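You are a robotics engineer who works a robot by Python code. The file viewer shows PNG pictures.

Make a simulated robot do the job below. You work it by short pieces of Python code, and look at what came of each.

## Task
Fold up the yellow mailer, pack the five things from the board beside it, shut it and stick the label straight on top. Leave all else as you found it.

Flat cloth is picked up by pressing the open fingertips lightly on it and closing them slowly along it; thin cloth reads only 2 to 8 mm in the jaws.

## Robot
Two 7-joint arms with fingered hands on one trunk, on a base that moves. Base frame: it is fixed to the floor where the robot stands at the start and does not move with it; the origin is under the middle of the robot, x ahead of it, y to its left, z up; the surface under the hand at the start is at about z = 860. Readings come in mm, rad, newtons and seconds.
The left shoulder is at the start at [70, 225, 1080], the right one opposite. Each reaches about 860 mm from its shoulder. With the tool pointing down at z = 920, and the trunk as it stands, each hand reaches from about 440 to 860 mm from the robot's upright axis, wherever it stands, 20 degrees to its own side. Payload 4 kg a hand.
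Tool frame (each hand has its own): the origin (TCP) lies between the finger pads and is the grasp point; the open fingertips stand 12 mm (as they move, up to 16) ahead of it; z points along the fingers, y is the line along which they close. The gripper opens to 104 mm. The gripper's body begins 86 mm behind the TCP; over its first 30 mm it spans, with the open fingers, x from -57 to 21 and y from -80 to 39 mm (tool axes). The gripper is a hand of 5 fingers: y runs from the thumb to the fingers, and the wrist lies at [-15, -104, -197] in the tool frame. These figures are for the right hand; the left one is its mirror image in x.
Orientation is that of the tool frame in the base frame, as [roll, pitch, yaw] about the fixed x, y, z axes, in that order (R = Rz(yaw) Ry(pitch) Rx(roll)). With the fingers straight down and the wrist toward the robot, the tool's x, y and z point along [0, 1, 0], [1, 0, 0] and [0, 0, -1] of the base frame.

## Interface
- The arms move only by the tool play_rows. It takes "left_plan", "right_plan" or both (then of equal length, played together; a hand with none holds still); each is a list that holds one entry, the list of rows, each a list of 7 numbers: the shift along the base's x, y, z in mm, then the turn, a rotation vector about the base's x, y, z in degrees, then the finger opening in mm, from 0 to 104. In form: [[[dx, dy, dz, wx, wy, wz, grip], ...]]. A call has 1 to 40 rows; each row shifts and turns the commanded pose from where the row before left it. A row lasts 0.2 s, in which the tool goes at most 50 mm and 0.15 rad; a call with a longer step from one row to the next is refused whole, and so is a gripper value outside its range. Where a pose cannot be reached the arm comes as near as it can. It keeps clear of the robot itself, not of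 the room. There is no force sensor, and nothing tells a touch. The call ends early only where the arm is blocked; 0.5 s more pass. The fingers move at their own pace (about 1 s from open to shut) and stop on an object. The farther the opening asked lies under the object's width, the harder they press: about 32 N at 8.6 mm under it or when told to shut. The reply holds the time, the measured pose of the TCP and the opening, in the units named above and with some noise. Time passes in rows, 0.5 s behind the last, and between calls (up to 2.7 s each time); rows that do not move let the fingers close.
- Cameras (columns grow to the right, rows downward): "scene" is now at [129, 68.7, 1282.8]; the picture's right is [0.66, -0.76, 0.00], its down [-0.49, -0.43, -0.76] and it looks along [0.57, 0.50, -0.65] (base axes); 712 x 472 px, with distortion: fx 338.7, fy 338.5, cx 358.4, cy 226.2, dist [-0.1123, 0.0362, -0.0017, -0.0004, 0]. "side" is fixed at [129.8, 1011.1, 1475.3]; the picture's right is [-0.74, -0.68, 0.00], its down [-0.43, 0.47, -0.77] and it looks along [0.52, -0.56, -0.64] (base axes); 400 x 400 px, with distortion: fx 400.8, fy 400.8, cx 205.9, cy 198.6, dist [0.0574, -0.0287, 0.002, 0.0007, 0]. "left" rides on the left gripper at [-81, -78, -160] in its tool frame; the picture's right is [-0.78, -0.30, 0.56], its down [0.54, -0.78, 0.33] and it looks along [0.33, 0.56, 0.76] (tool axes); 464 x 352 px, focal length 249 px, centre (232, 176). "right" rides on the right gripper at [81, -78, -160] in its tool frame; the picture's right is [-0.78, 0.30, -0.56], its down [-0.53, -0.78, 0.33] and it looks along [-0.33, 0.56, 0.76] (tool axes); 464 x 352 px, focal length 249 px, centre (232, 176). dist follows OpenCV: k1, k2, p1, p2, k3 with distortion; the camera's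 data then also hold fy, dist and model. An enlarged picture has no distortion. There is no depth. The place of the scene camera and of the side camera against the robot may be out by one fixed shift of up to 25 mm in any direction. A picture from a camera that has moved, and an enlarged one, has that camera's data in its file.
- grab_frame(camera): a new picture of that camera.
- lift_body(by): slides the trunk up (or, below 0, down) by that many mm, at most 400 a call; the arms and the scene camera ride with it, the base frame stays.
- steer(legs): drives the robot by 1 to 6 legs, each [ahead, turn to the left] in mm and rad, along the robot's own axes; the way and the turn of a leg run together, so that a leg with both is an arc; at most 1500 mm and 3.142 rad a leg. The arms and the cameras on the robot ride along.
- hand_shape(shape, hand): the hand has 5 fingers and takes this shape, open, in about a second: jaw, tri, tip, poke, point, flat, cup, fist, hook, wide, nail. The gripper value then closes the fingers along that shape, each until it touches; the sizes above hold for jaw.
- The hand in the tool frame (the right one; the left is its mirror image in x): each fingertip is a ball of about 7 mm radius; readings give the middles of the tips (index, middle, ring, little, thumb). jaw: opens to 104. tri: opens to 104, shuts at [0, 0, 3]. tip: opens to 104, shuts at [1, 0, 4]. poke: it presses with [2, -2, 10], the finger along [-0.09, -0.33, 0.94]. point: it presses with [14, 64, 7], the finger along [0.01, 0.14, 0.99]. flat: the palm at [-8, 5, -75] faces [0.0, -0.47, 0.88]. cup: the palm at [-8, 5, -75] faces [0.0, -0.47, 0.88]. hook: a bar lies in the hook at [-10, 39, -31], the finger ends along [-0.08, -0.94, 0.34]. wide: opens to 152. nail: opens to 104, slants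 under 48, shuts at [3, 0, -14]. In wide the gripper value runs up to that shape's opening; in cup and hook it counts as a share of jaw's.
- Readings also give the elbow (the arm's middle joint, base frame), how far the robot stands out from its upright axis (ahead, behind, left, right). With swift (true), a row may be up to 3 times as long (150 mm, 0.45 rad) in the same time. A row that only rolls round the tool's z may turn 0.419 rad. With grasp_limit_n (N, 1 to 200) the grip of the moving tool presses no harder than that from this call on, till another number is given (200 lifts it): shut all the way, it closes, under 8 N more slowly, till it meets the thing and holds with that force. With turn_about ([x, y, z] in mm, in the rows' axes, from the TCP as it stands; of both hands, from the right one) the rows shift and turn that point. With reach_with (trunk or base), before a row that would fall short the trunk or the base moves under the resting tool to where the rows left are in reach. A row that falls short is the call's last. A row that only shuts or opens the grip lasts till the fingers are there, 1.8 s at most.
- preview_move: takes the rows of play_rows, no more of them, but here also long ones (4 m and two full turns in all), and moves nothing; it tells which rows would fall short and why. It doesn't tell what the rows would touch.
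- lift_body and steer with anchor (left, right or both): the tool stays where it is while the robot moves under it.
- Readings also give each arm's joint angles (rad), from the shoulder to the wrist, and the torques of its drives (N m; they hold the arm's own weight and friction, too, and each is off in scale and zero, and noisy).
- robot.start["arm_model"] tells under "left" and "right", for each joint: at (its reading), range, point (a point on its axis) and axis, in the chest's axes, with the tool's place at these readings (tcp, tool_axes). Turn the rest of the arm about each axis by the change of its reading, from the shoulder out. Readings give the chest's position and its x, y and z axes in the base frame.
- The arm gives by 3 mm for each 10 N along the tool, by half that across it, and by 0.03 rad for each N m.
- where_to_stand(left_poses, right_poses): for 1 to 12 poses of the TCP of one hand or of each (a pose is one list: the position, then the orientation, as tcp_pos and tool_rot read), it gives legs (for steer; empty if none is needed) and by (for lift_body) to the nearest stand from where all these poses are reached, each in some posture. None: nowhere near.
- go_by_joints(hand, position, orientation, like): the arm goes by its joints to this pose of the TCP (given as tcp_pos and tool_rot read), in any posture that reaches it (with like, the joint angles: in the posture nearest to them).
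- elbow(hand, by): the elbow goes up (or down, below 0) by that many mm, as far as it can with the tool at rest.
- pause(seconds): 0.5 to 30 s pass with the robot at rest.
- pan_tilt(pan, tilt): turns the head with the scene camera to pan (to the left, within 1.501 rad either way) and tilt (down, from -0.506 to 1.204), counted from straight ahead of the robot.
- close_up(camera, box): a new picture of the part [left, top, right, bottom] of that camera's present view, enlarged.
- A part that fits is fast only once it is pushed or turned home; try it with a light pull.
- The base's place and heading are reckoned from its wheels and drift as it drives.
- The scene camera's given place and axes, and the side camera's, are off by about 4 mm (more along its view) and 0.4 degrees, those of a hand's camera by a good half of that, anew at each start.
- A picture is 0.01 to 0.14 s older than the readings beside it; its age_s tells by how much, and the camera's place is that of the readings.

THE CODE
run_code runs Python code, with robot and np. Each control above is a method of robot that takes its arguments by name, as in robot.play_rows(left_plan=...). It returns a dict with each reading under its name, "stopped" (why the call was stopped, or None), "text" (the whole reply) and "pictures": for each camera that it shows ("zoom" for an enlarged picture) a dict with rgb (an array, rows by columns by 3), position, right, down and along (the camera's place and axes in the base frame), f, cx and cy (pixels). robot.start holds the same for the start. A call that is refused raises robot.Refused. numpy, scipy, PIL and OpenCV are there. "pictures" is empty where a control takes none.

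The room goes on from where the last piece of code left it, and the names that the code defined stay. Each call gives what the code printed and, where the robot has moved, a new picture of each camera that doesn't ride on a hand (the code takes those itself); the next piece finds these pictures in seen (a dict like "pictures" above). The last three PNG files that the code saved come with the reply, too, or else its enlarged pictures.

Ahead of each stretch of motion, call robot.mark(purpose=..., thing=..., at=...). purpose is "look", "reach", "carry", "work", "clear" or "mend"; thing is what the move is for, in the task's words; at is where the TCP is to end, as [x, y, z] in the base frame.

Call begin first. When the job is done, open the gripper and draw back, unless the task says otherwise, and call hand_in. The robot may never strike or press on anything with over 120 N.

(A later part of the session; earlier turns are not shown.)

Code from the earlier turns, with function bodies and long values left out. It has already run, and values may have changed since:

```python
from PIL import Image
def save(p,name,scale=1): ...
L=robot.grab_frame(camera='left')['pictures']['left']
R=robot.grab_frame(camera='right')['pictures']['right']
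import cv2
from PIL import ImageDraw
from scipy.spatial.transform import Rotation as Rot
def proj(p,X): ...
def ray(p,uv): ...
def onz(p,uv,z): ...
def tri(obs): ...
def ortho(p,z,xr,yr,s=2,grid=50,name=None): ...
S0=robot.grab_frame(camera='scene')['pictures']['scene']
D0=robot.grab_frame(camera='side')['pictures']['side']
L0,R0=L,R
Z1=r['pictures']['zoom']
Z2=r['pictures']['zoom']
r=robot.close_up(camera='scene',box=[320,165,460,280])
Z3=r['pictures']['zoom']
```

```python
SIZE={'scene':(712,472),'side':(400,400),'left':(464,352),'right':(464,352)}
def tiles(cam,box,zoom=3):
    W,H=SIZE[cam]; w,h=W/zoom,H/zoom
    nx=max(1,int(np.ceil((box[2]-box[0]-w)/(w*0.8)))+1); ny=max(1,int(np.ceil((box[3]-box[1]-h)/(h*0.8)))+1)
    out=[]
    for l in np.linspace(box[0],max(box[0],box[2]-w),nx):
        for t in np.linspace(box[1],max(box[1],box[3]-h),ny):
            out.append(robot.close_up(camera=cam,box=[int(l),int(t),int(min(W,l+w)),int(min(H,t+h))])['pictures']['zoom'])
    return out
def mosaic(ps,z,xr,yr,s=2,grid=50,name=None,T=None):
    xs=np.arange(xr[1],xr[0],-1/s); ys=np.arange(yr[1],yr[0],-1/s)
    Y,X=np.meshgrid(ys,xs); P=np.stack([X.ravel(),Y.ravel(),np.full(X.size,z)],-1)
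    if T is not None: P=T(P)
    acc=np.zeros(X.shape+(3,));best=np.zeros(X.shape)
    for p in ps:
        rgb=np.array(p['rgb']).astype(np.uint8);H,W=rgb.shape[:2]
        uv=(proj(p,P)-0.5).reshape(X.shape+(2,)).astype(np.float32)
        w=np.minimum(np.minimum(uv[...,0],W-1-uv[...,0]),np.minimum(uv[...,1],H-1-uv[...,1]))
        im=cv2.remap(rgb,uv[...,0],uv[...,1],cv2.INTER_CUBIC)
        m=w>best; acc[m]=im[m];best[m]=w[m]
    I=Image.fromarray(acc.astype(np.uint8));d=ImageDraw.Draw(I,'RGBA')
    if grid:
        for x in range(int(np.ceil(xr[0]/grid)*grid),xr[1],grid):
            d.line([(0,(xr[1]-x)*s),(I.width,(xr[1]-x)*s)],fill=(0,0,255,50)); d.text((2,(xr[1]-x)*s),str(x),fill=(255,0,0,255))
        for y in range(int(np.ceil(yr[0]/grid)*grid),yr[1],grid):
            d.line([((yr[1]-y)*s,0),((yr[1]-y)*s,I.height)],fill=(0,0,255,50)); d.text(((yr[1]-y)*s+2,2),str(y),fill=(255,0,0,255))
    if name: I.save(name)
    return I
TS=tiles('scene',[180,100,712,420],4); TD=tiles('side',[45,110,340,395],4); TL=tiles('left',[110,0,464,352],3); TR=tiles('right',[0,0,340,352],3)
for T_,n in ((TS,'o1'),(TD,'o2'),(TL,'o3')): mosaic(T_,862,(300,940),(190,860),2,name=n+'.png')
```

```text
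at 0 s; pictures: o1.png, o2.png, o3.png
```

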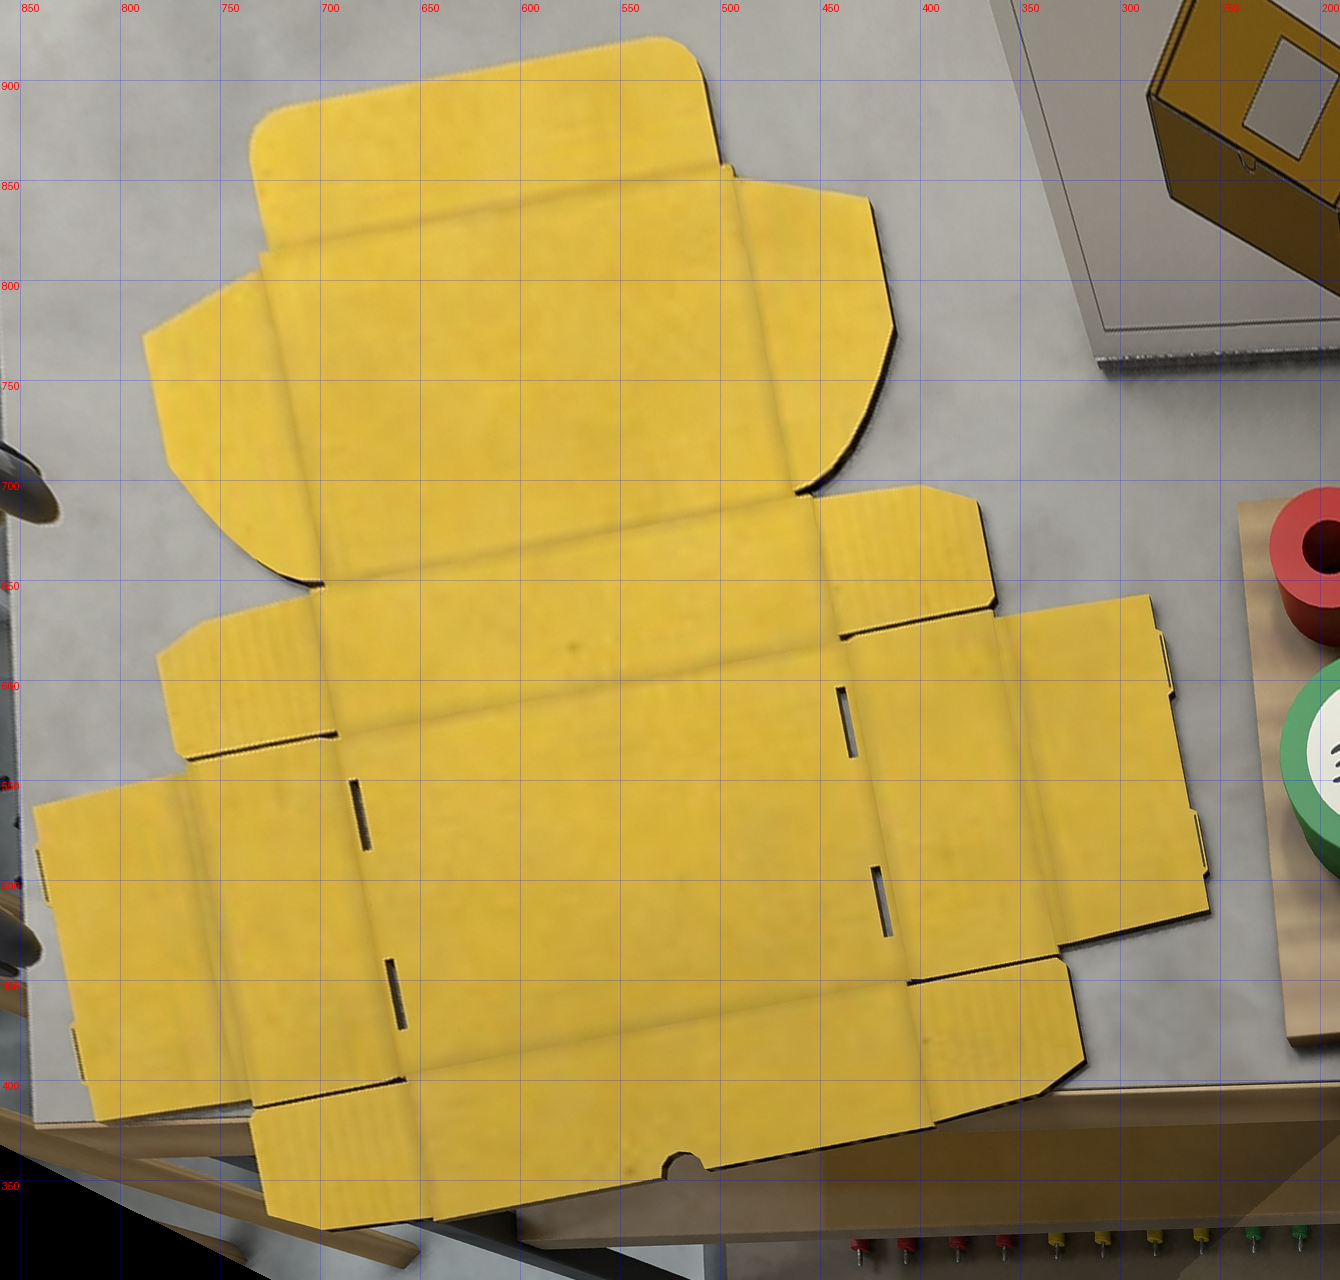

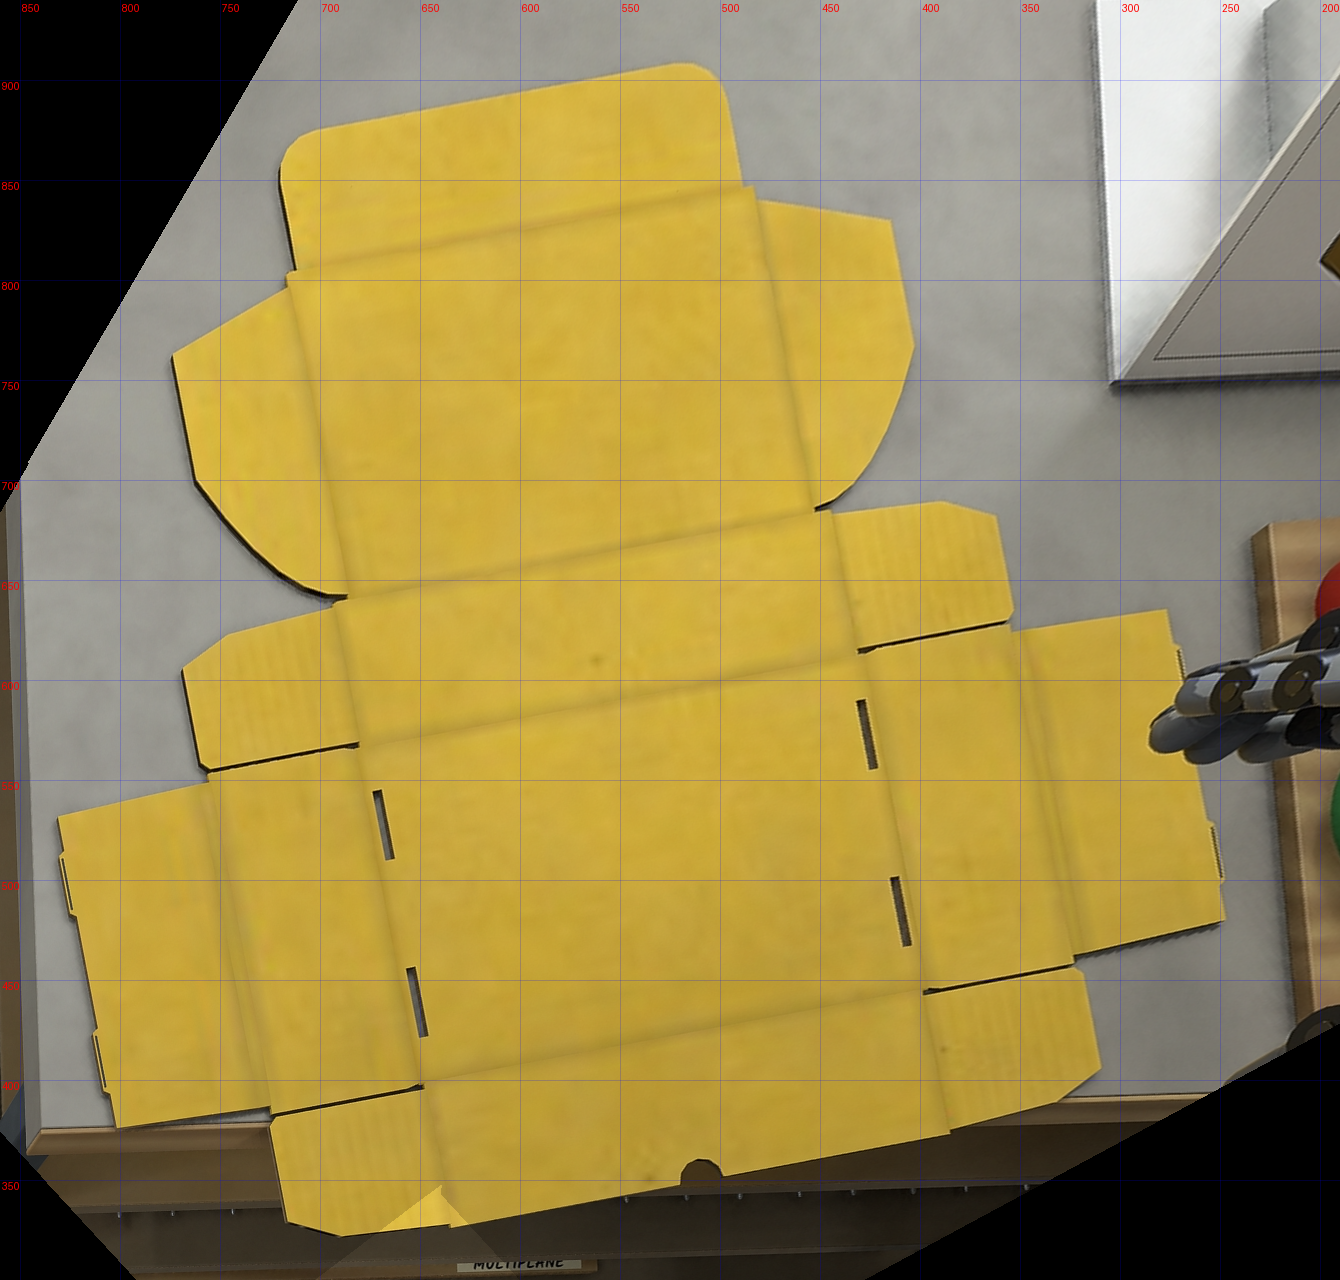

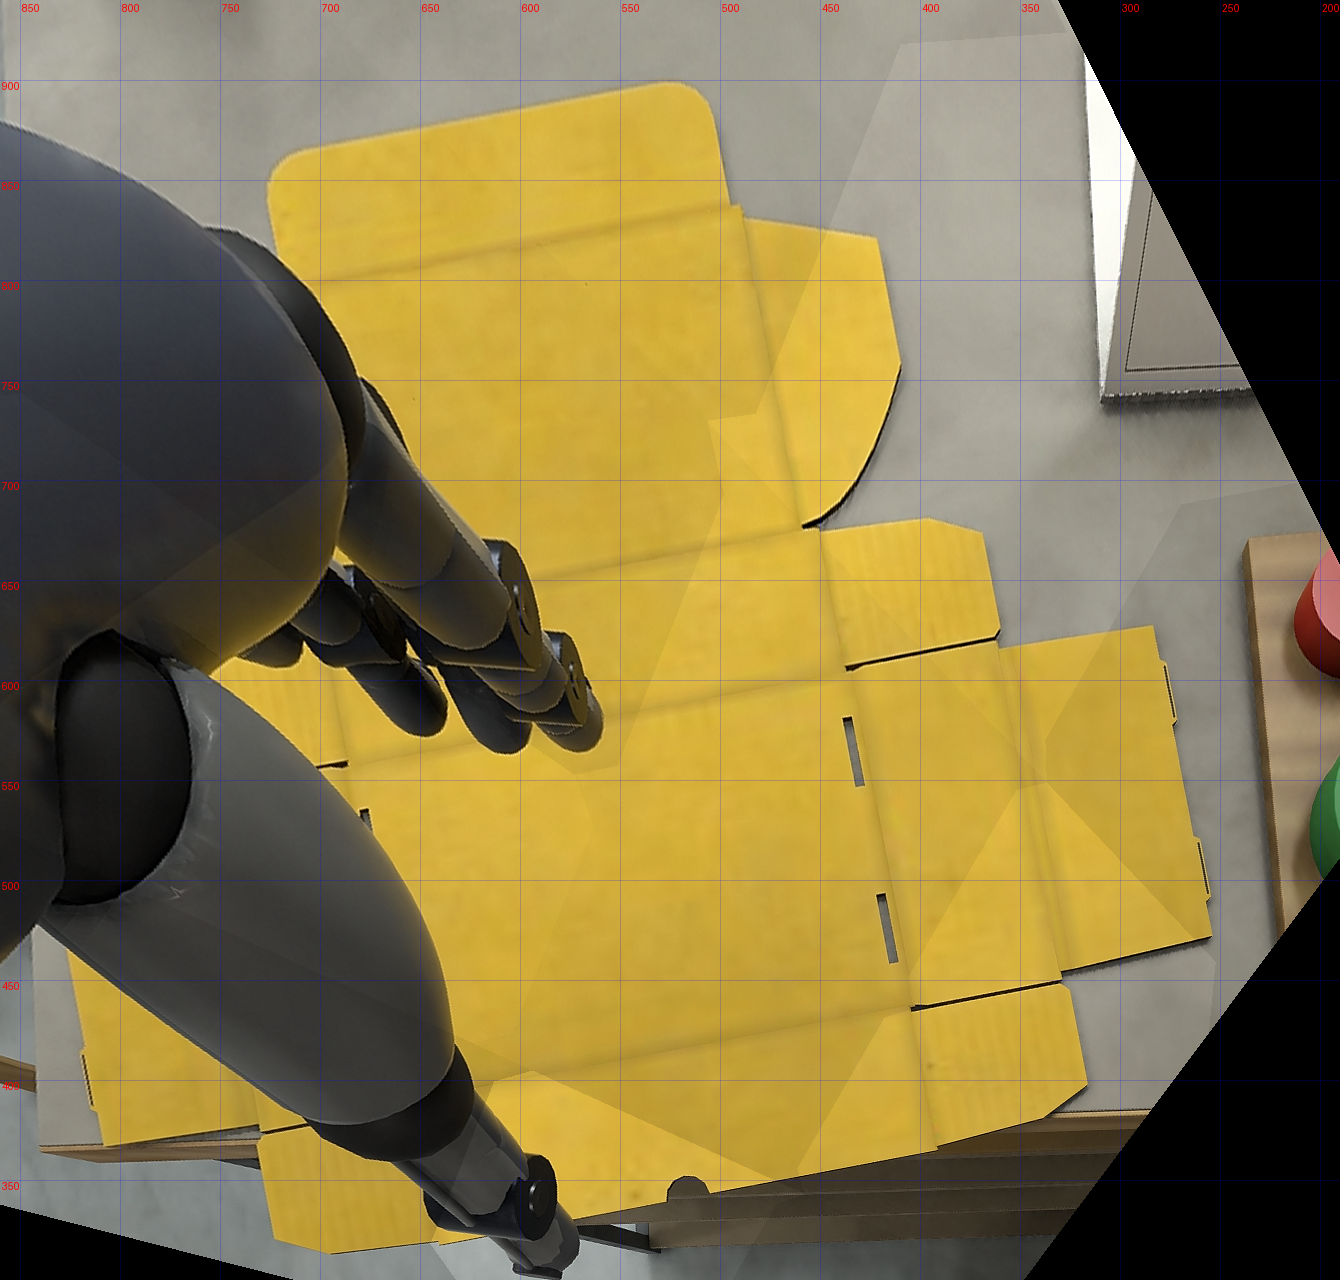

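```python
mosaic(TR,862,(360,860),(-300,500),1.6,name='o1.png')
st=robot.start
def Rof(rpy): return Rot.from_euler('xyz',rpy).as_matrix()
def tipsW(st,h):
    return np.array(st[h+'_tcp_pos'])+np.array(st[h+'_fingertips'])@Rof(st[h+'_tool_rot']).T
def mark(p,X,name,scale=1,r=None,col=(255,0,0)):
    im=Image.fromarray(np.array(p['rgb']).astype(np.uint8)); im=im.resize((int(im.width*scale),int(im.height*scale)),Image.LANCZOS); d=ImageDraw.Draw(im)
    for x in np.atleast_2d(X):
        u,v=proj(p,x)[0]*scale; rr=3 if r is None else r*p['f']*scale/np.dot(x-p['position'],p['along'])
        d.ellipse([u-rr,v-rr,u+rr,v+rr],outline=col)
    if name: im.save(name)
    return im
ZA=robot.close_up(camera='scene',box=[190,70,310,165])['pictures']['zoom']; ZB=robot.close_up(camera='scene',box=[530,140,650,230])['pictures']['zoom']
ZC=robot.close_up(camera='side',box=[260,120,360,220])['pictures']['zoom']; ZD=robot.close_up(camera='side',box=[310,20,400,110])['pictures']['zoom']
a=mark(ZA,tipsW(st,'left'),None,1,7);b=mark(ZB,tipsW(st,'right'),None,1,7)
I=Image.new('RGB',(712,950));I.paste(a,(0,0));I.paste(b,(0,475));I.save('z1.png')
a=mark(ZC,tipsW(st,'left'),None,1.5,7);b=mark(ZD,tipsW(st,'right'),None,1.5,7)
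I=Image.new('RGB',(1200,600));I.paste(a,(0,0));I.paste(b,(600,0));I.save('z2.png')
print(a.size,np.array(ZA['rgb']).shape,np.array(ZB['rgb']).shape)
```

```text
(600, 600) (475, 712, 3) (475, 712, 3)
at 0 s; pictures: o1.png, z1.png, z2.png
```

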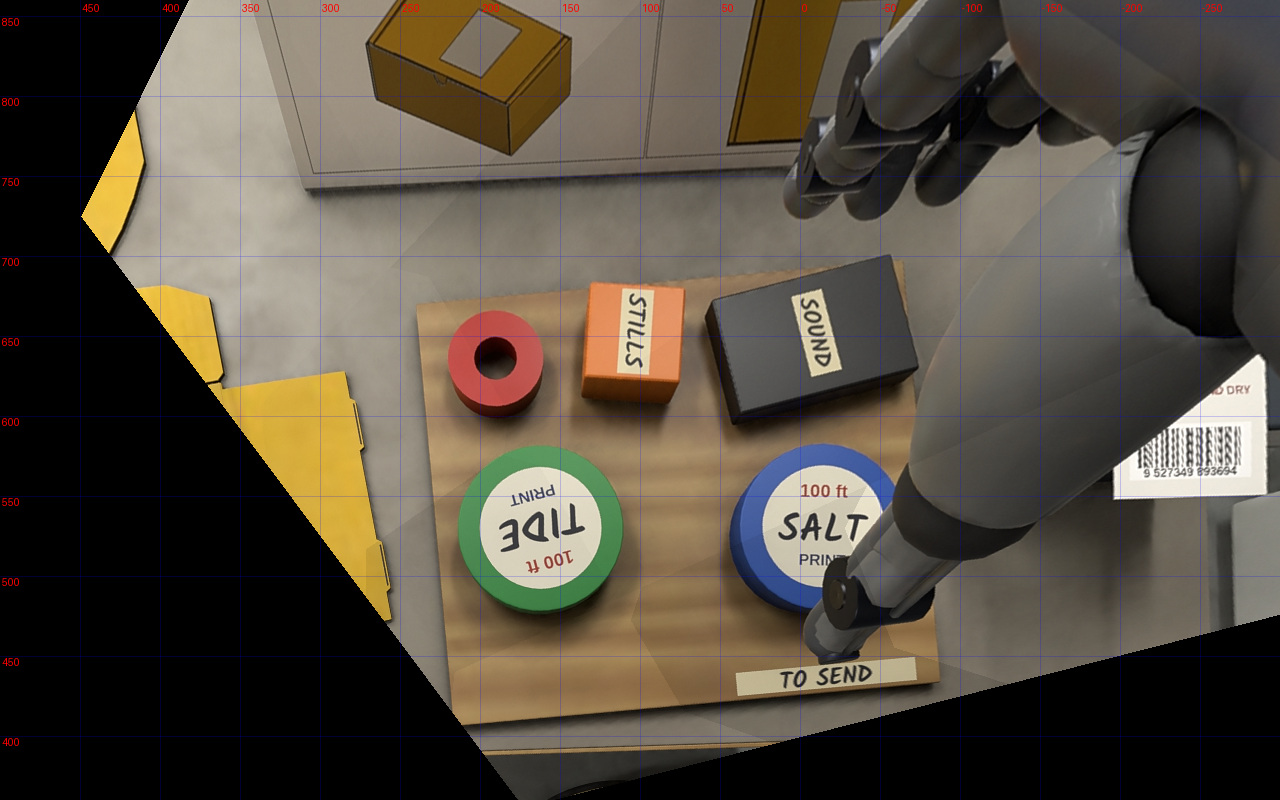

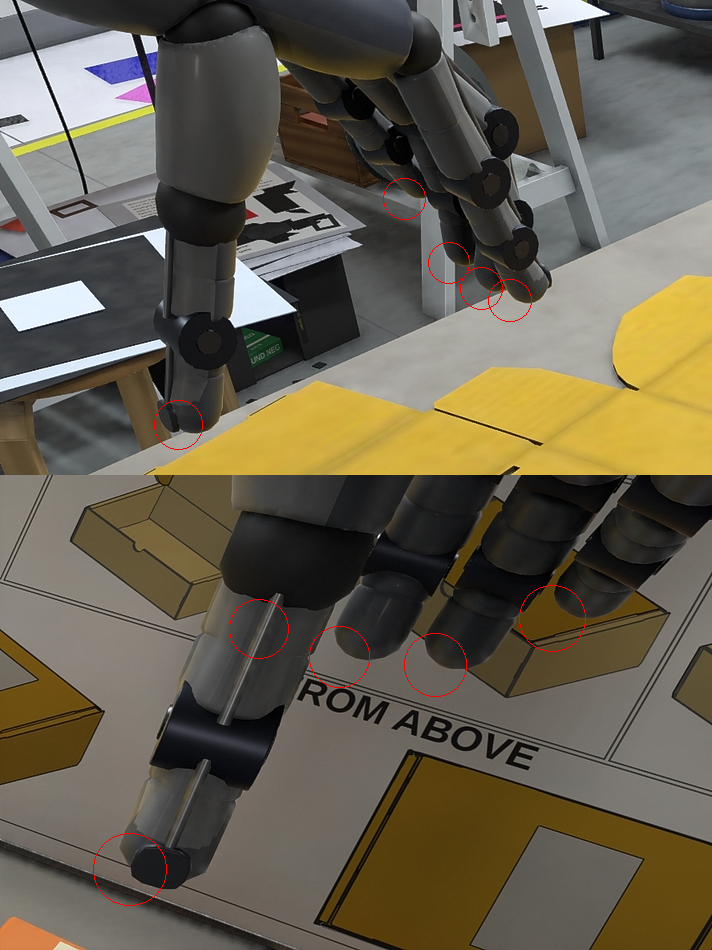

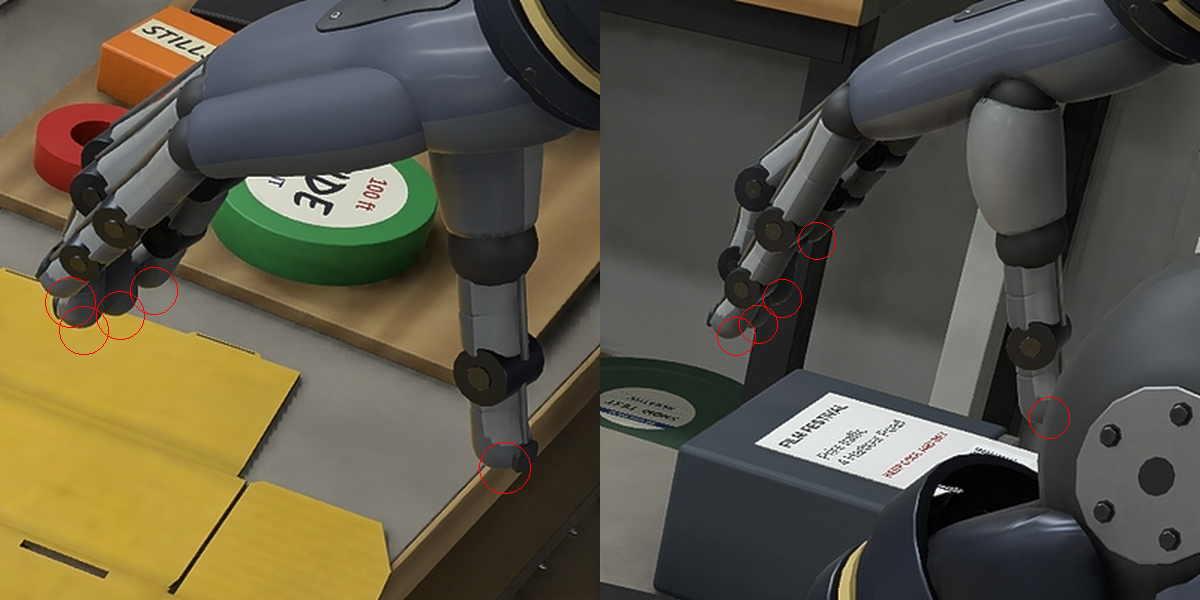

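```python
from scipy.optimize import least_squares
F={'A':((1149,595),(1167,610),(1154,626)),'B':((1209,910),(1225,920),(1211,936)),'C':((869,198),(891,221),(877,239)),'D':((893,326),(914,347),(901,366)),
'E':((977,501),(996,516),(982,533)),'F':((1085,1060),(1101,1068),(1087,1084)),'G':((847,722),(867.5,734),(854,751.5)),'H':((882,901),(901,911),(887.5,928)),
'I':((97,1121),(117,1128),(104,1146)),'J':((268,1215),(287,1221),(275,1238)),'K':((328,1229),(343,1236),(331,1254)),'M':((33,807),(58,817),None),'N':((142,336),(173,353),None),
'O':((360.5,815),(384,825),None),'P':((396,994),(417,1002),None),'Q':((934,1126),(950,1133),(937,1150)),'R':((731,165),(753,186),(741,205))}
cams={'scene':TS[0],'side':TD[0],'left':TL[0],'right':TR[0]}
obs=[]
for k,v in F.items():
    for c,uv in zip(('scene','side','left'),v):
        if uv: obs.append((k,c,np.array([940-uv[1]/2,860-uv[0]/2,862.])))
for k,uv in {'A':(345,372),'B':(391,619),'D':(145,161),'E':(209,297)}.items(): obs.append((k,'right',np.array([860-uv[1]/1.6,500-uv[0]/1.6,862.])))
names=list(F); cn=list(cams)
def unit(v): return v/np.linalg.norm(v)
tl=tipsW(st,'left');tr=tipsW(st,'right')
fobs=[('scene',ray(ZA,(193,408)),tl[4]),('scene',ray(ZA,(524,281)),tl[0]),('scene',ray(ZB,(163,848-475)),tr[4]),('scene',ray(ZB,(368,627-475)),tr[1]),('scene',ray(ZB,(459,637-475)),tr[2]),
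      ('side',ray(ZC,(500/1.5,446/1.5)),tl[4]),('side',ray(ZC,(78/1.5,305/1.5)),tl[2]),('side',ray(ZD,((728-600)/1.5,319/1.5)),tr[0])]
def res(x):
    c={n:x[6*i:6*i+6] for i,n in enumerate(cn)}; z=x[24]; P={k:np.r_[x[25+2*i:27+2*i],z] for i,k in enumerate(names)}
    r=[]
    for k,cam,X in obs:
        o=np.array(cams[cam]['position']); d=Rot.from_rotvec(c[cam][3:]).apply(unit(X-o)); o=o+c[cam][:3]
        r+=list((o+d*(z-o[2])/d[2]-P[k])[:2]/0.7)
    for cam,d,X in fobs:
        d=Rot.from_rotvec(c[cam][3:]).apply(d); o=np.array(cams[cam]['position'])+c[cam][:3]
        r+=list(np.cross(X-o,d)/1.5)
    for n in cn:
        h=n in('left','right'); r+=list(c[n][:3]/(1.5 if h else 12))+list(c[n][3:]/(0.003 if h else 0.005))
    r.append((z-863)/4)
    return np.array(r)
x0=np.zeros(25+2*len(names));x0[24]=862
for i,k in enumerate(names): x0[25+2*i:27+2*i]=[o[2][:2] for o in obs if o[0]==k][0]
sol=least_squares(res,x0); x=sol.x
np.set_printoptions(precision=2,suppress=True,linewidth=160)
CAL={n:x[6*i:6*i+6] for i,n in enumerate(cn)}
for n in cn: print(n,CAL[n][:3],np.degrees(CAL[n][3:]))
print('z',x[24],'rms',np.sqrt(np.mean(sol.fun**2)))
PF={k:x[25+2*i:27+2*i] for i,k in enumerate(names)}
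ctr=(PF['G']+PF['H']+PF['O']+PF['P'])/4
v=unit((PF['O']+PF['P']+PF['M']+PF['I'])-(PF['G']+PF['H']+PF['A']+PF['B'])); u=np.array([v[1],-v[0]])
print(ctr,np.degrees(np.arctan2(u[1],u[0])))
for k in names: print(k,PF[k],np.array([(PF[k]-ctr)@u,(PF[k]-ctr)@v]))
```

```text
scene [-4.75  2.49 -2.19] [-0.02  0.41 -0.06]
side [-4.85  2.45 -5.96] [-0.1  -0.07 -0.02]
left [ 1.91  0.22 -1.58] [-0.03 -0.05 -0.09]
right [ 0.09 -0.14 -0.32] [-0.04  0.03  0.07]
z 862.7277381942181 rms 0.39471263922673894
[498.46 544.43] 10.650610890822486
A [626.88 283.62] [  78.01 -280.05]
B [472.85 255.05] [ -78.65 -279.66]
C [819.96 420.44] [ 293.05 -181.27]
D [757.43 408.83] [ 229.45 -181.12]
E [673.23 368.49] [ 139.24 -205.21]
F [399.33 316.75] [-139.49 -205.43]
G [564.99 432.62] [  44.72 -122.18]
H [477.23 416.07] [ -44.58 -122.22]
I [369.45 804.98] [-78.63 279.9 ]
J [323.37 720.67] [-139.49  205.57]
K [315.93 692.3 ] [-152.05  179.06]
M [523.61 834.13] [ 78.26 280.06]
N [753.49 777.2 ] [293.66 181.63]
O [519.68 672.71] [ 44.57 122.15]
P [431.92 656.32] [-44.71 122.26]
Q [366.87 391.57] [-157.57 -125.91]
R [836.72 488.34] [ 322.07 -117.65]
at 0 s; pictures: none, as the robot has not moved
```

```python
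def fix(p,cam,Rb=None):
    q=dict(p); c=CAL[cam]; Rr=Rot.from_rotvec(c[3:])
    q['position']=np.array(p['position'])+c[:3]
    for k in('right','down','along'): q[k]=Rr.apply(np.array(p[k]))
    return q
BOX=dict(c=np.array([498.46,544.43]),yaw=np.radians(10.65))
def B2W(P,box=None):
    box=box or BOX; P=np.array(P,float); c,s=np.cos(box['yaw']),np.sin(box['yaw']); Q=P.copy()
    Q[...,0]=box['c'][0]+c*P[...,0]-s*P[...,1]; Q[...,1]=box['c'][1]+s*P[...,0]+c*P[...,1]; return Q
def W2B(P,box=None):
    box=box or BOX; P=np.array(P,float); c,s=np.cos(box['yaw']),np.sin(box['yaw']); Q=P.copy(); dx=P[...,0]-box['c'][0];dy=P[...,1]-box['c'][1]
    Q[...,0]=c*dx+s*dy; Q[...,1]=-s*dx+c*dy; return Q
mosaic([fix(p,'side') for p in TD],862.7,(-180,130),(-30,310),4,grid=20,name='o1.png',T=B2W)
mosaic([fix(p,'side') for p in TD],862.7,(80,400),(-30,310),4,grid=20,name='o2.png',T=B2W)
mosaic([fix(p,'left') for p in TL],862.7,(-180,180),(-320,20),3.6,grid=20,name='o3.png',T=B2W)
```

```text
at 0 s; pictures: o1.png, o2.png, o3.png
```

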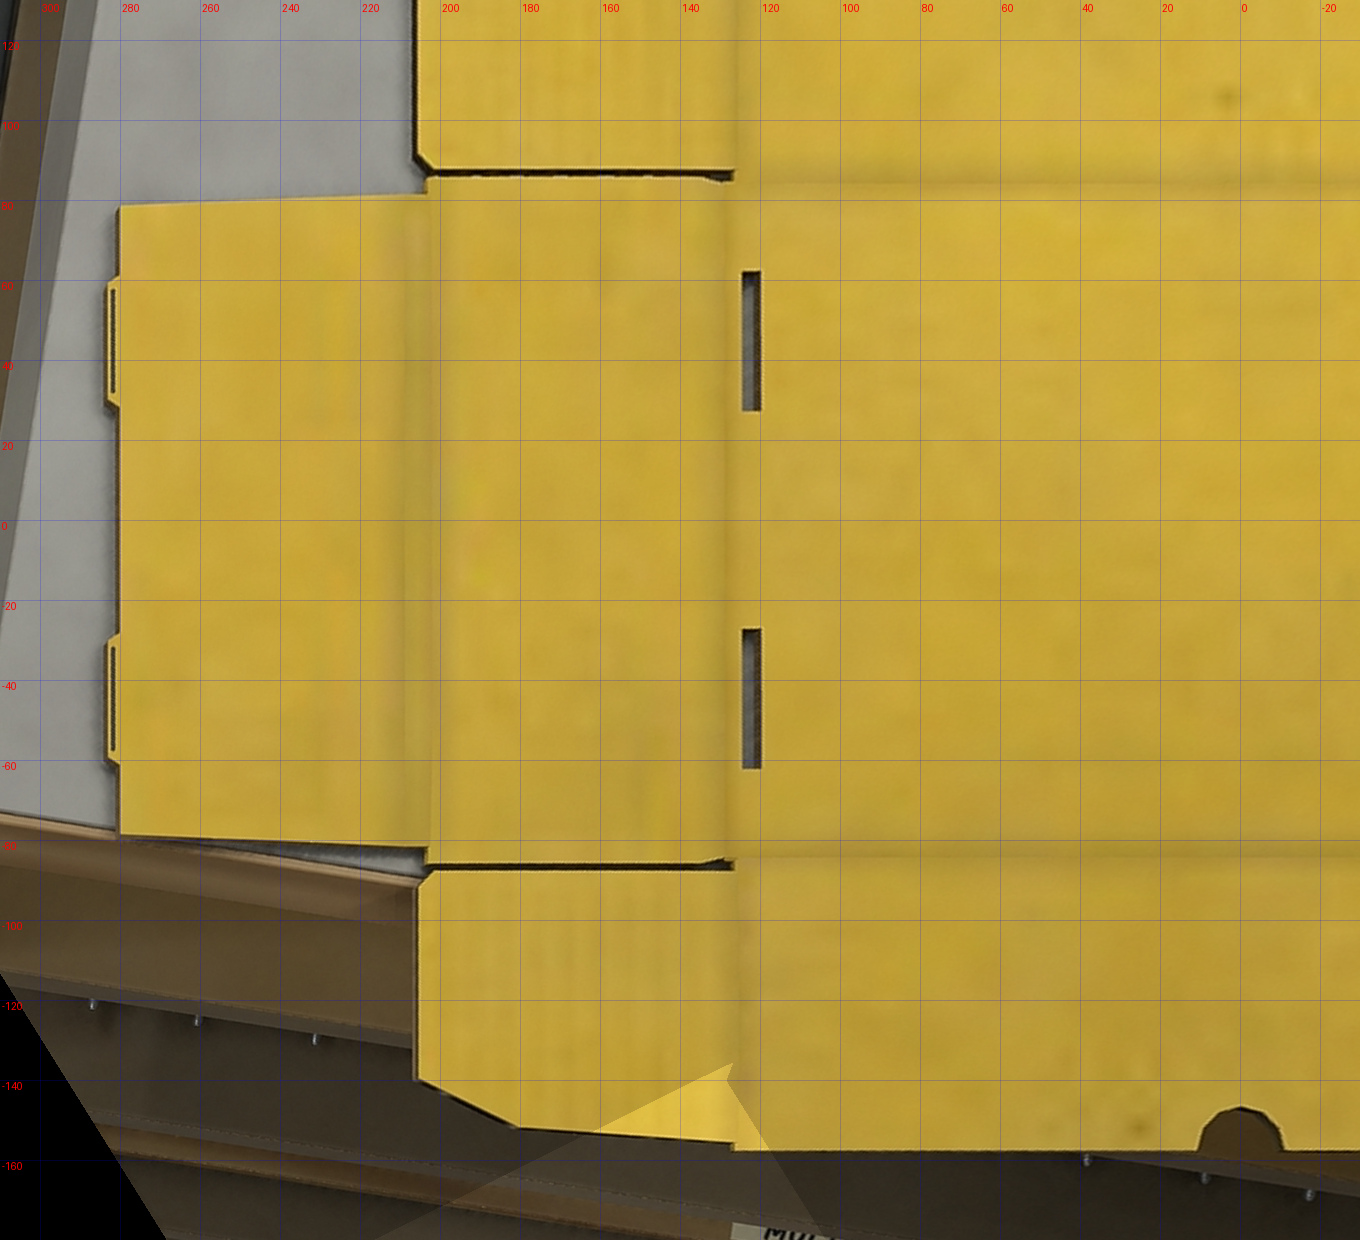

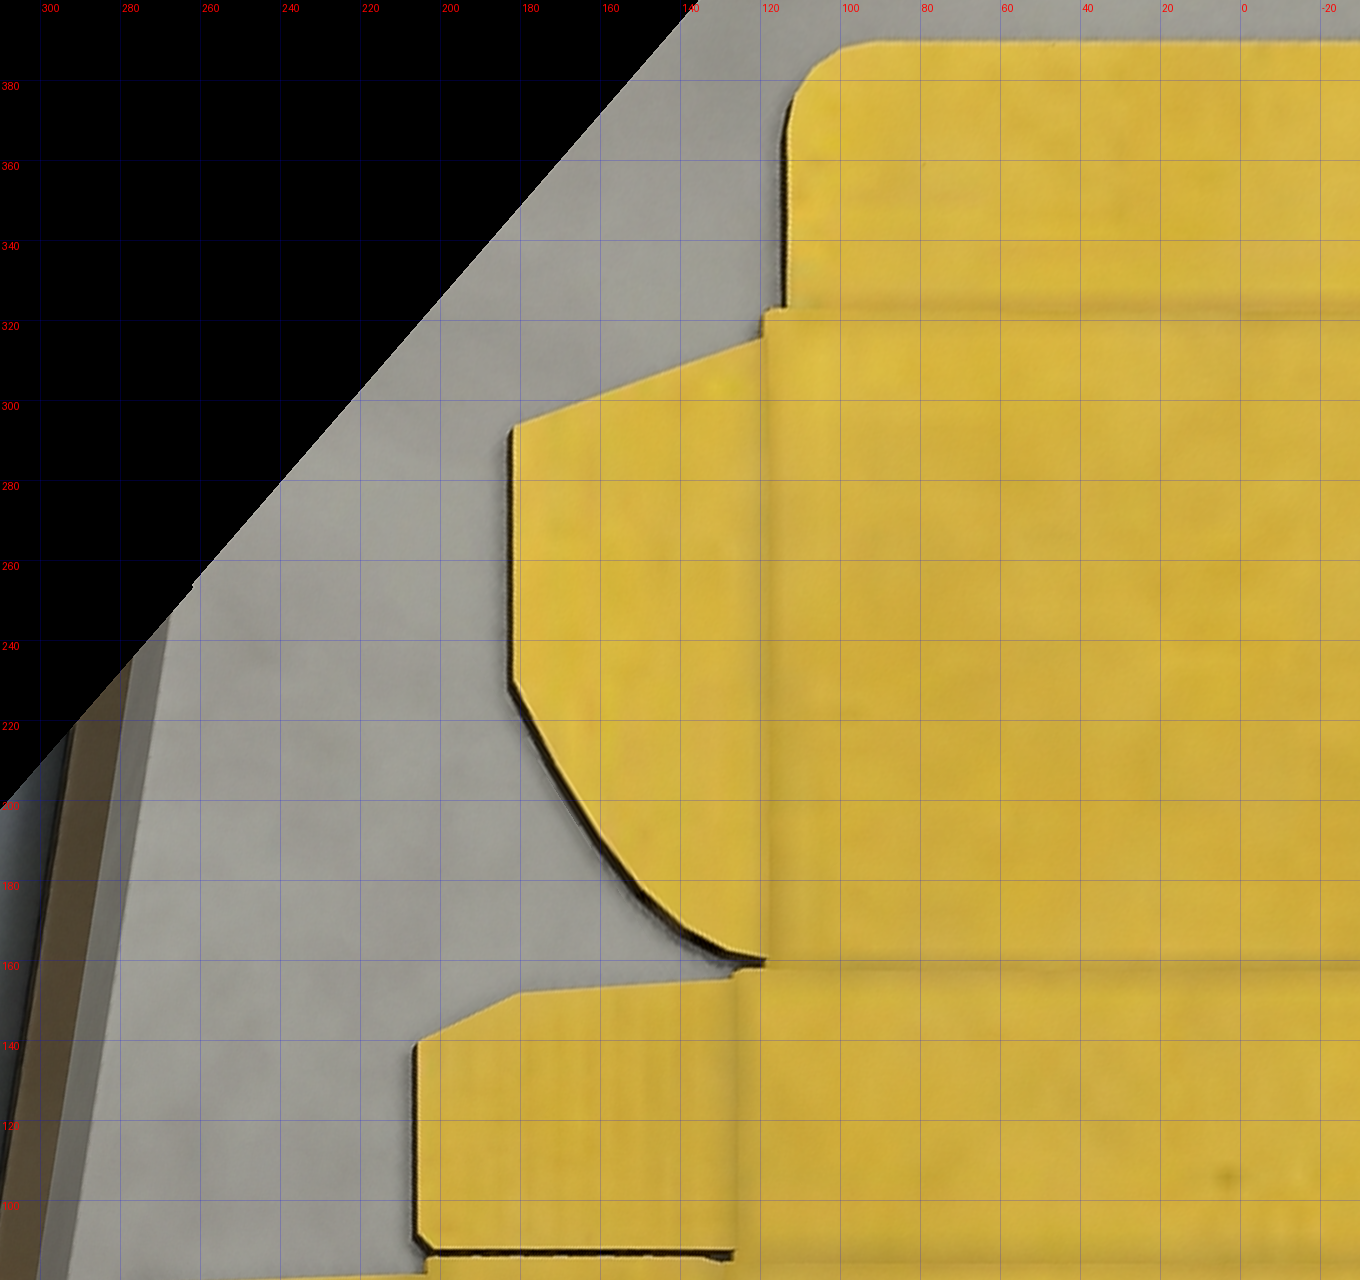

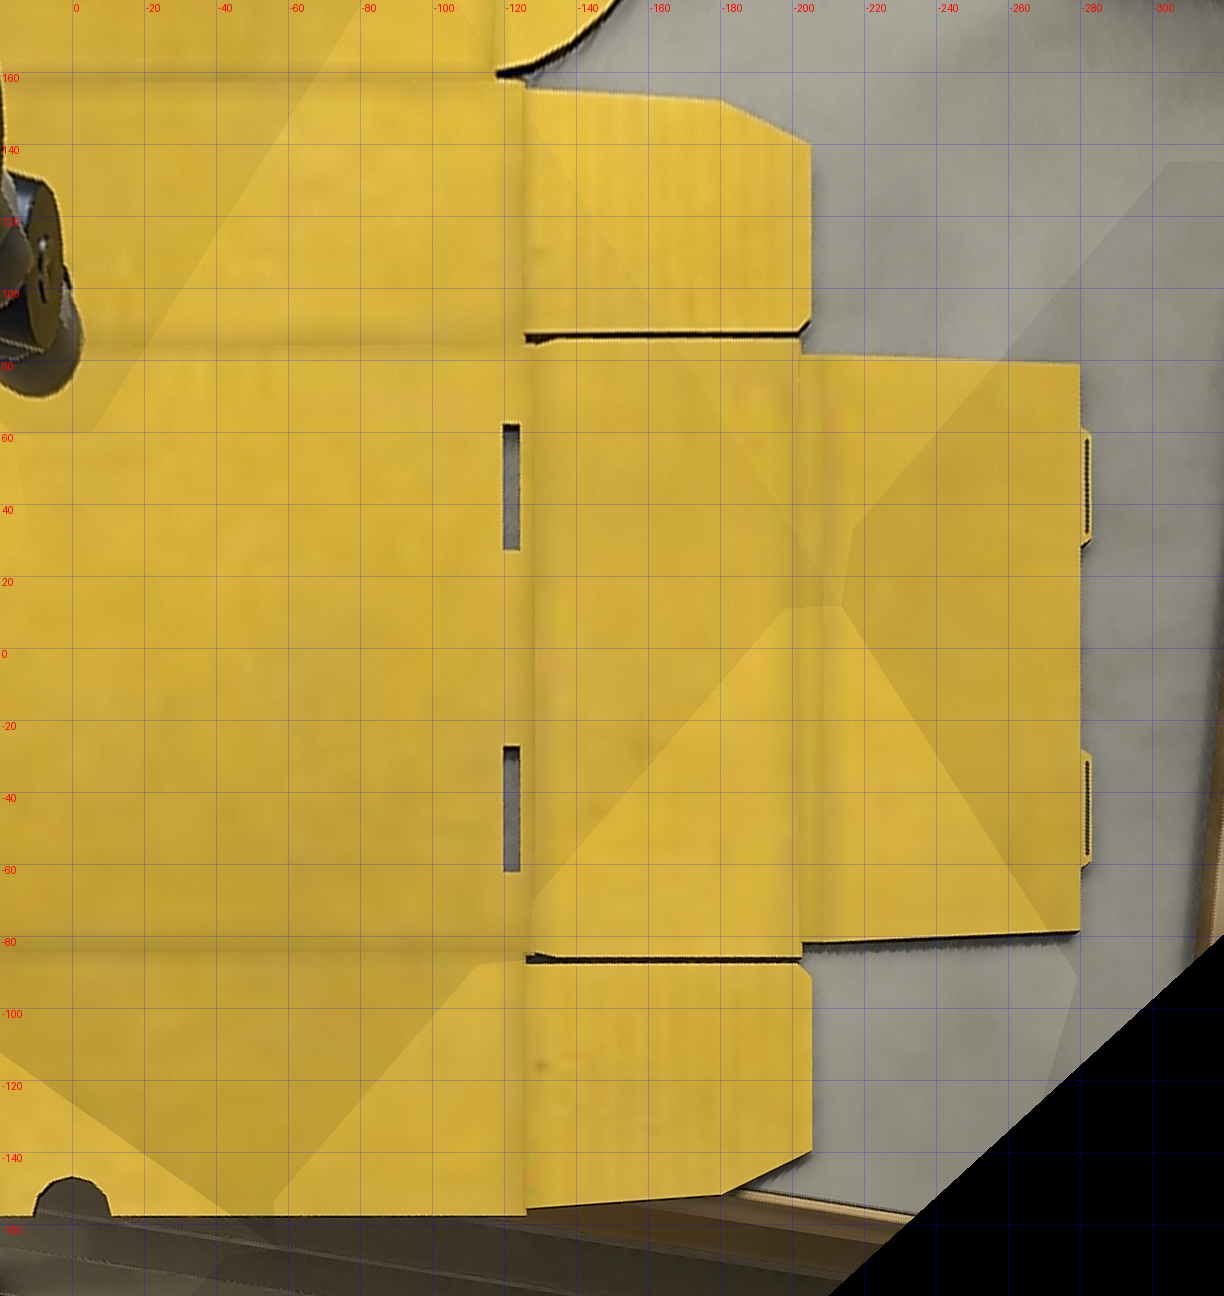

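```python
AM=robot.start['arm_model']
def rodr(a,t):
    K=np.array([[0,-a[2],a[1]],[a[2],0,-a[0]],[-a[1],a[0],0]]); return np.eye(3)+np.sin(t)*K+(1-np.cos(t))*K@K
MOD={h:dict(at=np.array(AM[h]['at']),rng=np.array(AM[h]['range']),pt=np.array(AM[h]['point']),ax=np.array([unit(np.array(a)) for a in AM[h]['axis']]),tcp=np.array(AM[h]['tcp']),R=np.array(AM[h]['tool_axes']).T) for h in('left','right')}
def fk(h,q):
    m=MOD[h];R=np.eye(3);t=np.zeros(3);P=[];A=[]
    for i in range(7):
        P.append(R@m['pt'][i]+t);A.append(R@m['ax'][i])
        Ri=rodr(m['ax'][i],q[i]-m['at'][i]); t=t+R@(m['pt'][i]-Ri@m['pt'][i]); R=R@Ri
    return R@m['tcp']+t,R@m['R'],np.array(P),np.array(A)
def ik(h,p,R,q0,n=80,null=0.03):
    m=MOD[h];q=np.array(q0,float);mid=m['rng'].mean(1);half=(m['rng'][:,1]-m['rng'][:,0])/2
    for it in range(n):
        pp,RR,P,A=fk(h,q); e=np.r_[(p-pp)/300,Rot.from_matrix(R@RR.T).as_rotvec()]
        J=np.vstack([np.cross(A,pp-P).T/300,A.T]); Ji=J.T@np.linalg.inv(J@J.T+1e-3*np.eye(6))
        dq=Ji@e
        if it<n-15: dq+=(np.eye(7)-Ji@J)@(-null*8*((q-mid)/half)**5)
        dq*=min(1,0.3/max(1e-9,np.abs(dq).max())); q=np.clip(q+dq,m['rng'][:,0]+.02,m['rng'][:,1]-.02)
    pp,RR,P,A=fk(h,q)
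    return q,np.linalg.norm(p-pp)+300*np.linalg.norm(Rot.from_matrix(R@RR.T).as_rotvec()),np.min(np.minimum(q-m['rng'][:,0],m['rng'][:,1]-q)),P
def Rz(d): return Rot.from_euler('z',d,degrees=True).as_matrix()
def Ry(d): return Rot.from_euler('y',d,degrees=True).as_matrix()
def Rx(d): return Rot.from_euler('x',d,degrees=True).as_matrix()
RS=np.array([[0,1,0],[1,0,0],[0,0,-1.]])
def ori(yaw=0,slant=0,roll=0):  # heading, z leaning forward, roll about the tool's z
    return Rz(yaw)@Ry(-slant)@RS@Rz(roll)
def ozy(z,y):
    z=unit(np.array(z,float));y=np.array(y,float);y=unit(y-z*(y@z));return np.stack([np.cross(y,z),y,z],1)
ZT=862.7
def bp(box,u,v,h): return B2W([u,v,ZT+h],box)
def bR(box,R): return Rz(np.degrees(box['yaw']))@R
B1=dict(c=np.array([500,645.]),yaw=np.radians(18));B2=dict(c=np.array([465,560.]),yaw=np.radians(-8))
tests=[('right','hold0',bp(BOX,-30,-20,10),bR(BOX,ori())),('right','hold1',bp(B1,-30,-20,10),bR(B1,ori())),('right','hold2',bp(B1,25,-70,10),bR(B1,ori(10))),
('left','back0',bp(B1,190,165,30),bR(B1,ozy([.35,-1,0],[1,0,-1]))),('left','back1',bp(B1,-30,165,130),bR(B1,ozy([.35,-1,0],[1,0,0]))),
('left','front0',bp(B1,-110,80,25),bR(B1,ori(0,50))),('left','front1',bp(B1,-20,80,50),bR(B1,ori(0,0))),
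('left','earb',bp(B1,70,170,40),bR(B1,ori(-30,0))),('left','side0',bp(B1,0,230,30),bR(B1,ori(-90,50))),('left','side1',bp(B1,0,100,150),bR(B1,ori(-90,10))),('left','side2',bp(B1,0,125,25),bR(B1,ori(-90,0))),
('left','hold',bp(B2,0,40,10),bR(B2,ori(0,0))),('right','side0',bp(B2,-40,-250,30),bR(B2,ori(20,50))),('right','side2',bp(B2,0,-125,25),bR(B2,ori(90,0))),
('right','blue',np.array([520,-10,880.]),ori(-30)),('right','black',np.array([630,0,880.]),ori(10)),('right','label',np.array([520,-200,950.]),ori(0,70)),
('right','lid',bp(B2,84,-150,220),bR(B2,ori(60,20)))]
rng=np.random.default_rng(0)
seeds={'left':[np.array(robot.start['left_joint angles']),np.array([.6,.5,0,1.4,0,0,0]),np.array([.6,.7,-.6,1.4,1,0,0])],'right':[np.array(robot.start['right_joint angles']),np.array([.6,.5,0,1.4,0,0,0]),np.array([.6,.7,.6,1.4,-1,0,0])]}
def study(x,y,hd,zc,verbose=False):
    out=[]
    for h,n,p,R in tests:
        pc=Rz(-hd)@(p-np.array([x,y,zc]));Rc=Rz(-hd)@R
        rs=[ik(h,pc,Rc,s,50) for s in seeds[h]]; ok=[r for r in rs if r[1]<3]
        b=max(ok,key=lambda r:r[2]) if ok else min(rs,key=lambda r:r[1])
        out.append(b[2] if ok else -b[1]/100)
        if verbose: print(h,n,b[0],round(b[1],1),round(b[2],2),'elbow z',round(b[3][3][2]+zc))
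    return np.array(out)
print([t[1] for t in tests])
for x,y,hd,zc in [(-30,520,5,1080),(-30,520,5,1230),(-30,520,5,1330),(-100,520,5,1230),(30,520,5,1280),(-30,450,10,1280),(-30,600,0,1280)]:
    print((x,y,hd,zc),study(x,y,hd,zc))
```

```text
['hold0', 'hold1', 'hold2', 'back0', 'back1', 'front0', 'front1', 'earb', 'side0', 'side1', 'side2', 'hold', 'side0', 'side2', 'blue', 'black', 'label', 'lid']
(-30, 520, 5, 1080) [ 0.45  0.65  0.77  0.76  0.08 -0.25  0.05  0.63  0.8   0.69  0.73  0.29 -1.53  0.55  0.73  0.79  0.88  0.63]
(-30, 520, 5, 1230) [ 0.43  0.45  0.55  0.96  0.39 -0.32  0.26  0.72  0.68  0.76  0.86  0.48  0.28  0.66  0.67  0.84 -0.1   0.51]
(-30, 520, 5, 1330) [ 0.55  0.44  0.5   0.73  0.7   0.28  0.55  0.9   0.47  0.85  1.05  0.76  0.53  0.85  0.89  0.46 -0.74  0.56]
(-100, 520, 5, 1230) [ 0.53  0.5   0.64  0.77  0.56  0.51  0.34  0.85  0.55  0.84  0.93  0.58  0.4   0.95  0.73 -0.2  -0.53  0.8 ]
(30, 520, 5, 1280) [ 0.5   0.44  0.55  0.86  0.43  0.3   0.31  0.58  0.67  0.56  0.71  0.5   0.3   0.53  0.77  1.06 -0.21  0.31]
(-30, 450, 10, 1280) [0.48 0.38 0.47 0.63 0.69 0.12 0.56 0.97 0.1  0.8  0.76 0.71 0.42 0.71 0.69 1.07 0.59 0.45]
(-30, 600, 0, 1280) [ 0.63  0.54  0.61  0.83  0.42  0.57  0.35  0.67  0.87  0.65  0.8   0.59  0.53  0.82  0.93 -0.46 -1.29  0.66]
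at 0 s; pictures: none, as the robot has not moved
```

```python
robot.mark(purpose='look',thing='the way to the yellow mailer',at=[364,491,1060])
r=robot.pan_tilt(pan=1.5,tilt=0.55); print(r['text'][:300])
```

```text
t: 1.5
left_tcp_pos: [364.3, 490.6, 1059.7]
left_tool_rot: [-3.141, 0.002, 1.57]
left_grip_width: 103.8
left_shape: jaw
left_fingertips: [[-5.7, 57.9, 2.9], [10.3, 58.7, 3.7], [28.2, 59.6, 0.0], [42.7, 56.5, -19.2], [-0.3, -59.1, 2.2]]
left_joint angles: [-0.019, 1.3, 0.932, 1.991, 1.473, -1.881, 0.
at 2 s; pictures: scene, side
```

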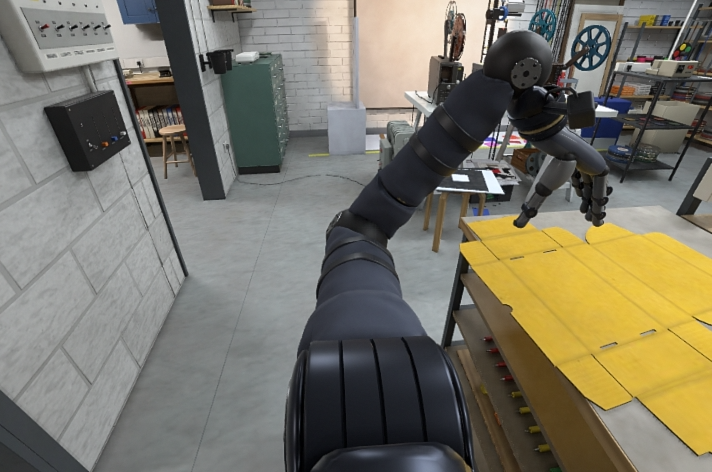

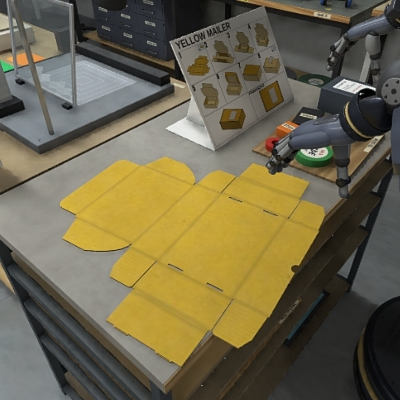

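```python
S=seen['scene']; print({a:b for a,b in S.items() if a!='rgb'})
for uv in [(187,276),(140,370),(92,468),(225,198),(203,198),(436,252)]: print(uv,onz(S,uv,0))
def onx(p,uv,x):
    d=ray(p,uv);o=np.array(p['position']); return o+d*(x-o[0])/d[0]
xw=onz(S,(140,370),0)[0]
for uv in [(45,107),(75,171),(130,143),(113,91),(20,72),(112,58),(0,392),(60,468)]: print(uv,onx(S,uv,xw))
save(S,'s.png',2)
```

```text
{'position': array([  58.3,  112.2, 1300.4]), 'right': array([ 1.  , -0.07, -0.  ]), 'down': array([-0.04, -0.52, -0.85]), 'along': array([ 0.06,  0.85, -0.52]), 'f': 338.7, 'cx': 358.4, 'cy': 226.2, 'fy': 338.5, 'dist': array([-0.11,  0.04, -0.  , -0.  ,  0.  ]), 'model': 'radial', 'age_s': 0.04}
(187, 276) [-866.93 1721.29    0.  ]
(140, 370) [-856.53 1059.63    0.  ]
(92, 468) [-844.09  659.48    0.  ]
(225, 198) [-906.97 2771.      0.  ]
(203, 198) [-1105.65  2787.96     0.  ]
(436, 252) [ 695.65 1863.58    0.  ]
(45, 107) [-856.53 1219.43 1103.6 ]
(75, 171) [-856.53 1224.82  884.53]
(130, 143) [-856.53 1599.11  864.65]
(113, 91) [-856.53 1598.94 1087.92]
(20, 72) [-856.53 1190.06 1207.96]
(112, 58) [-856.53 1665.13 1208.68]
(0, 392) [-856.53  646.73  493.72]
(60, 468) [-856.53  611.46  128.78]
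at 2 s; pictures: s.png
```

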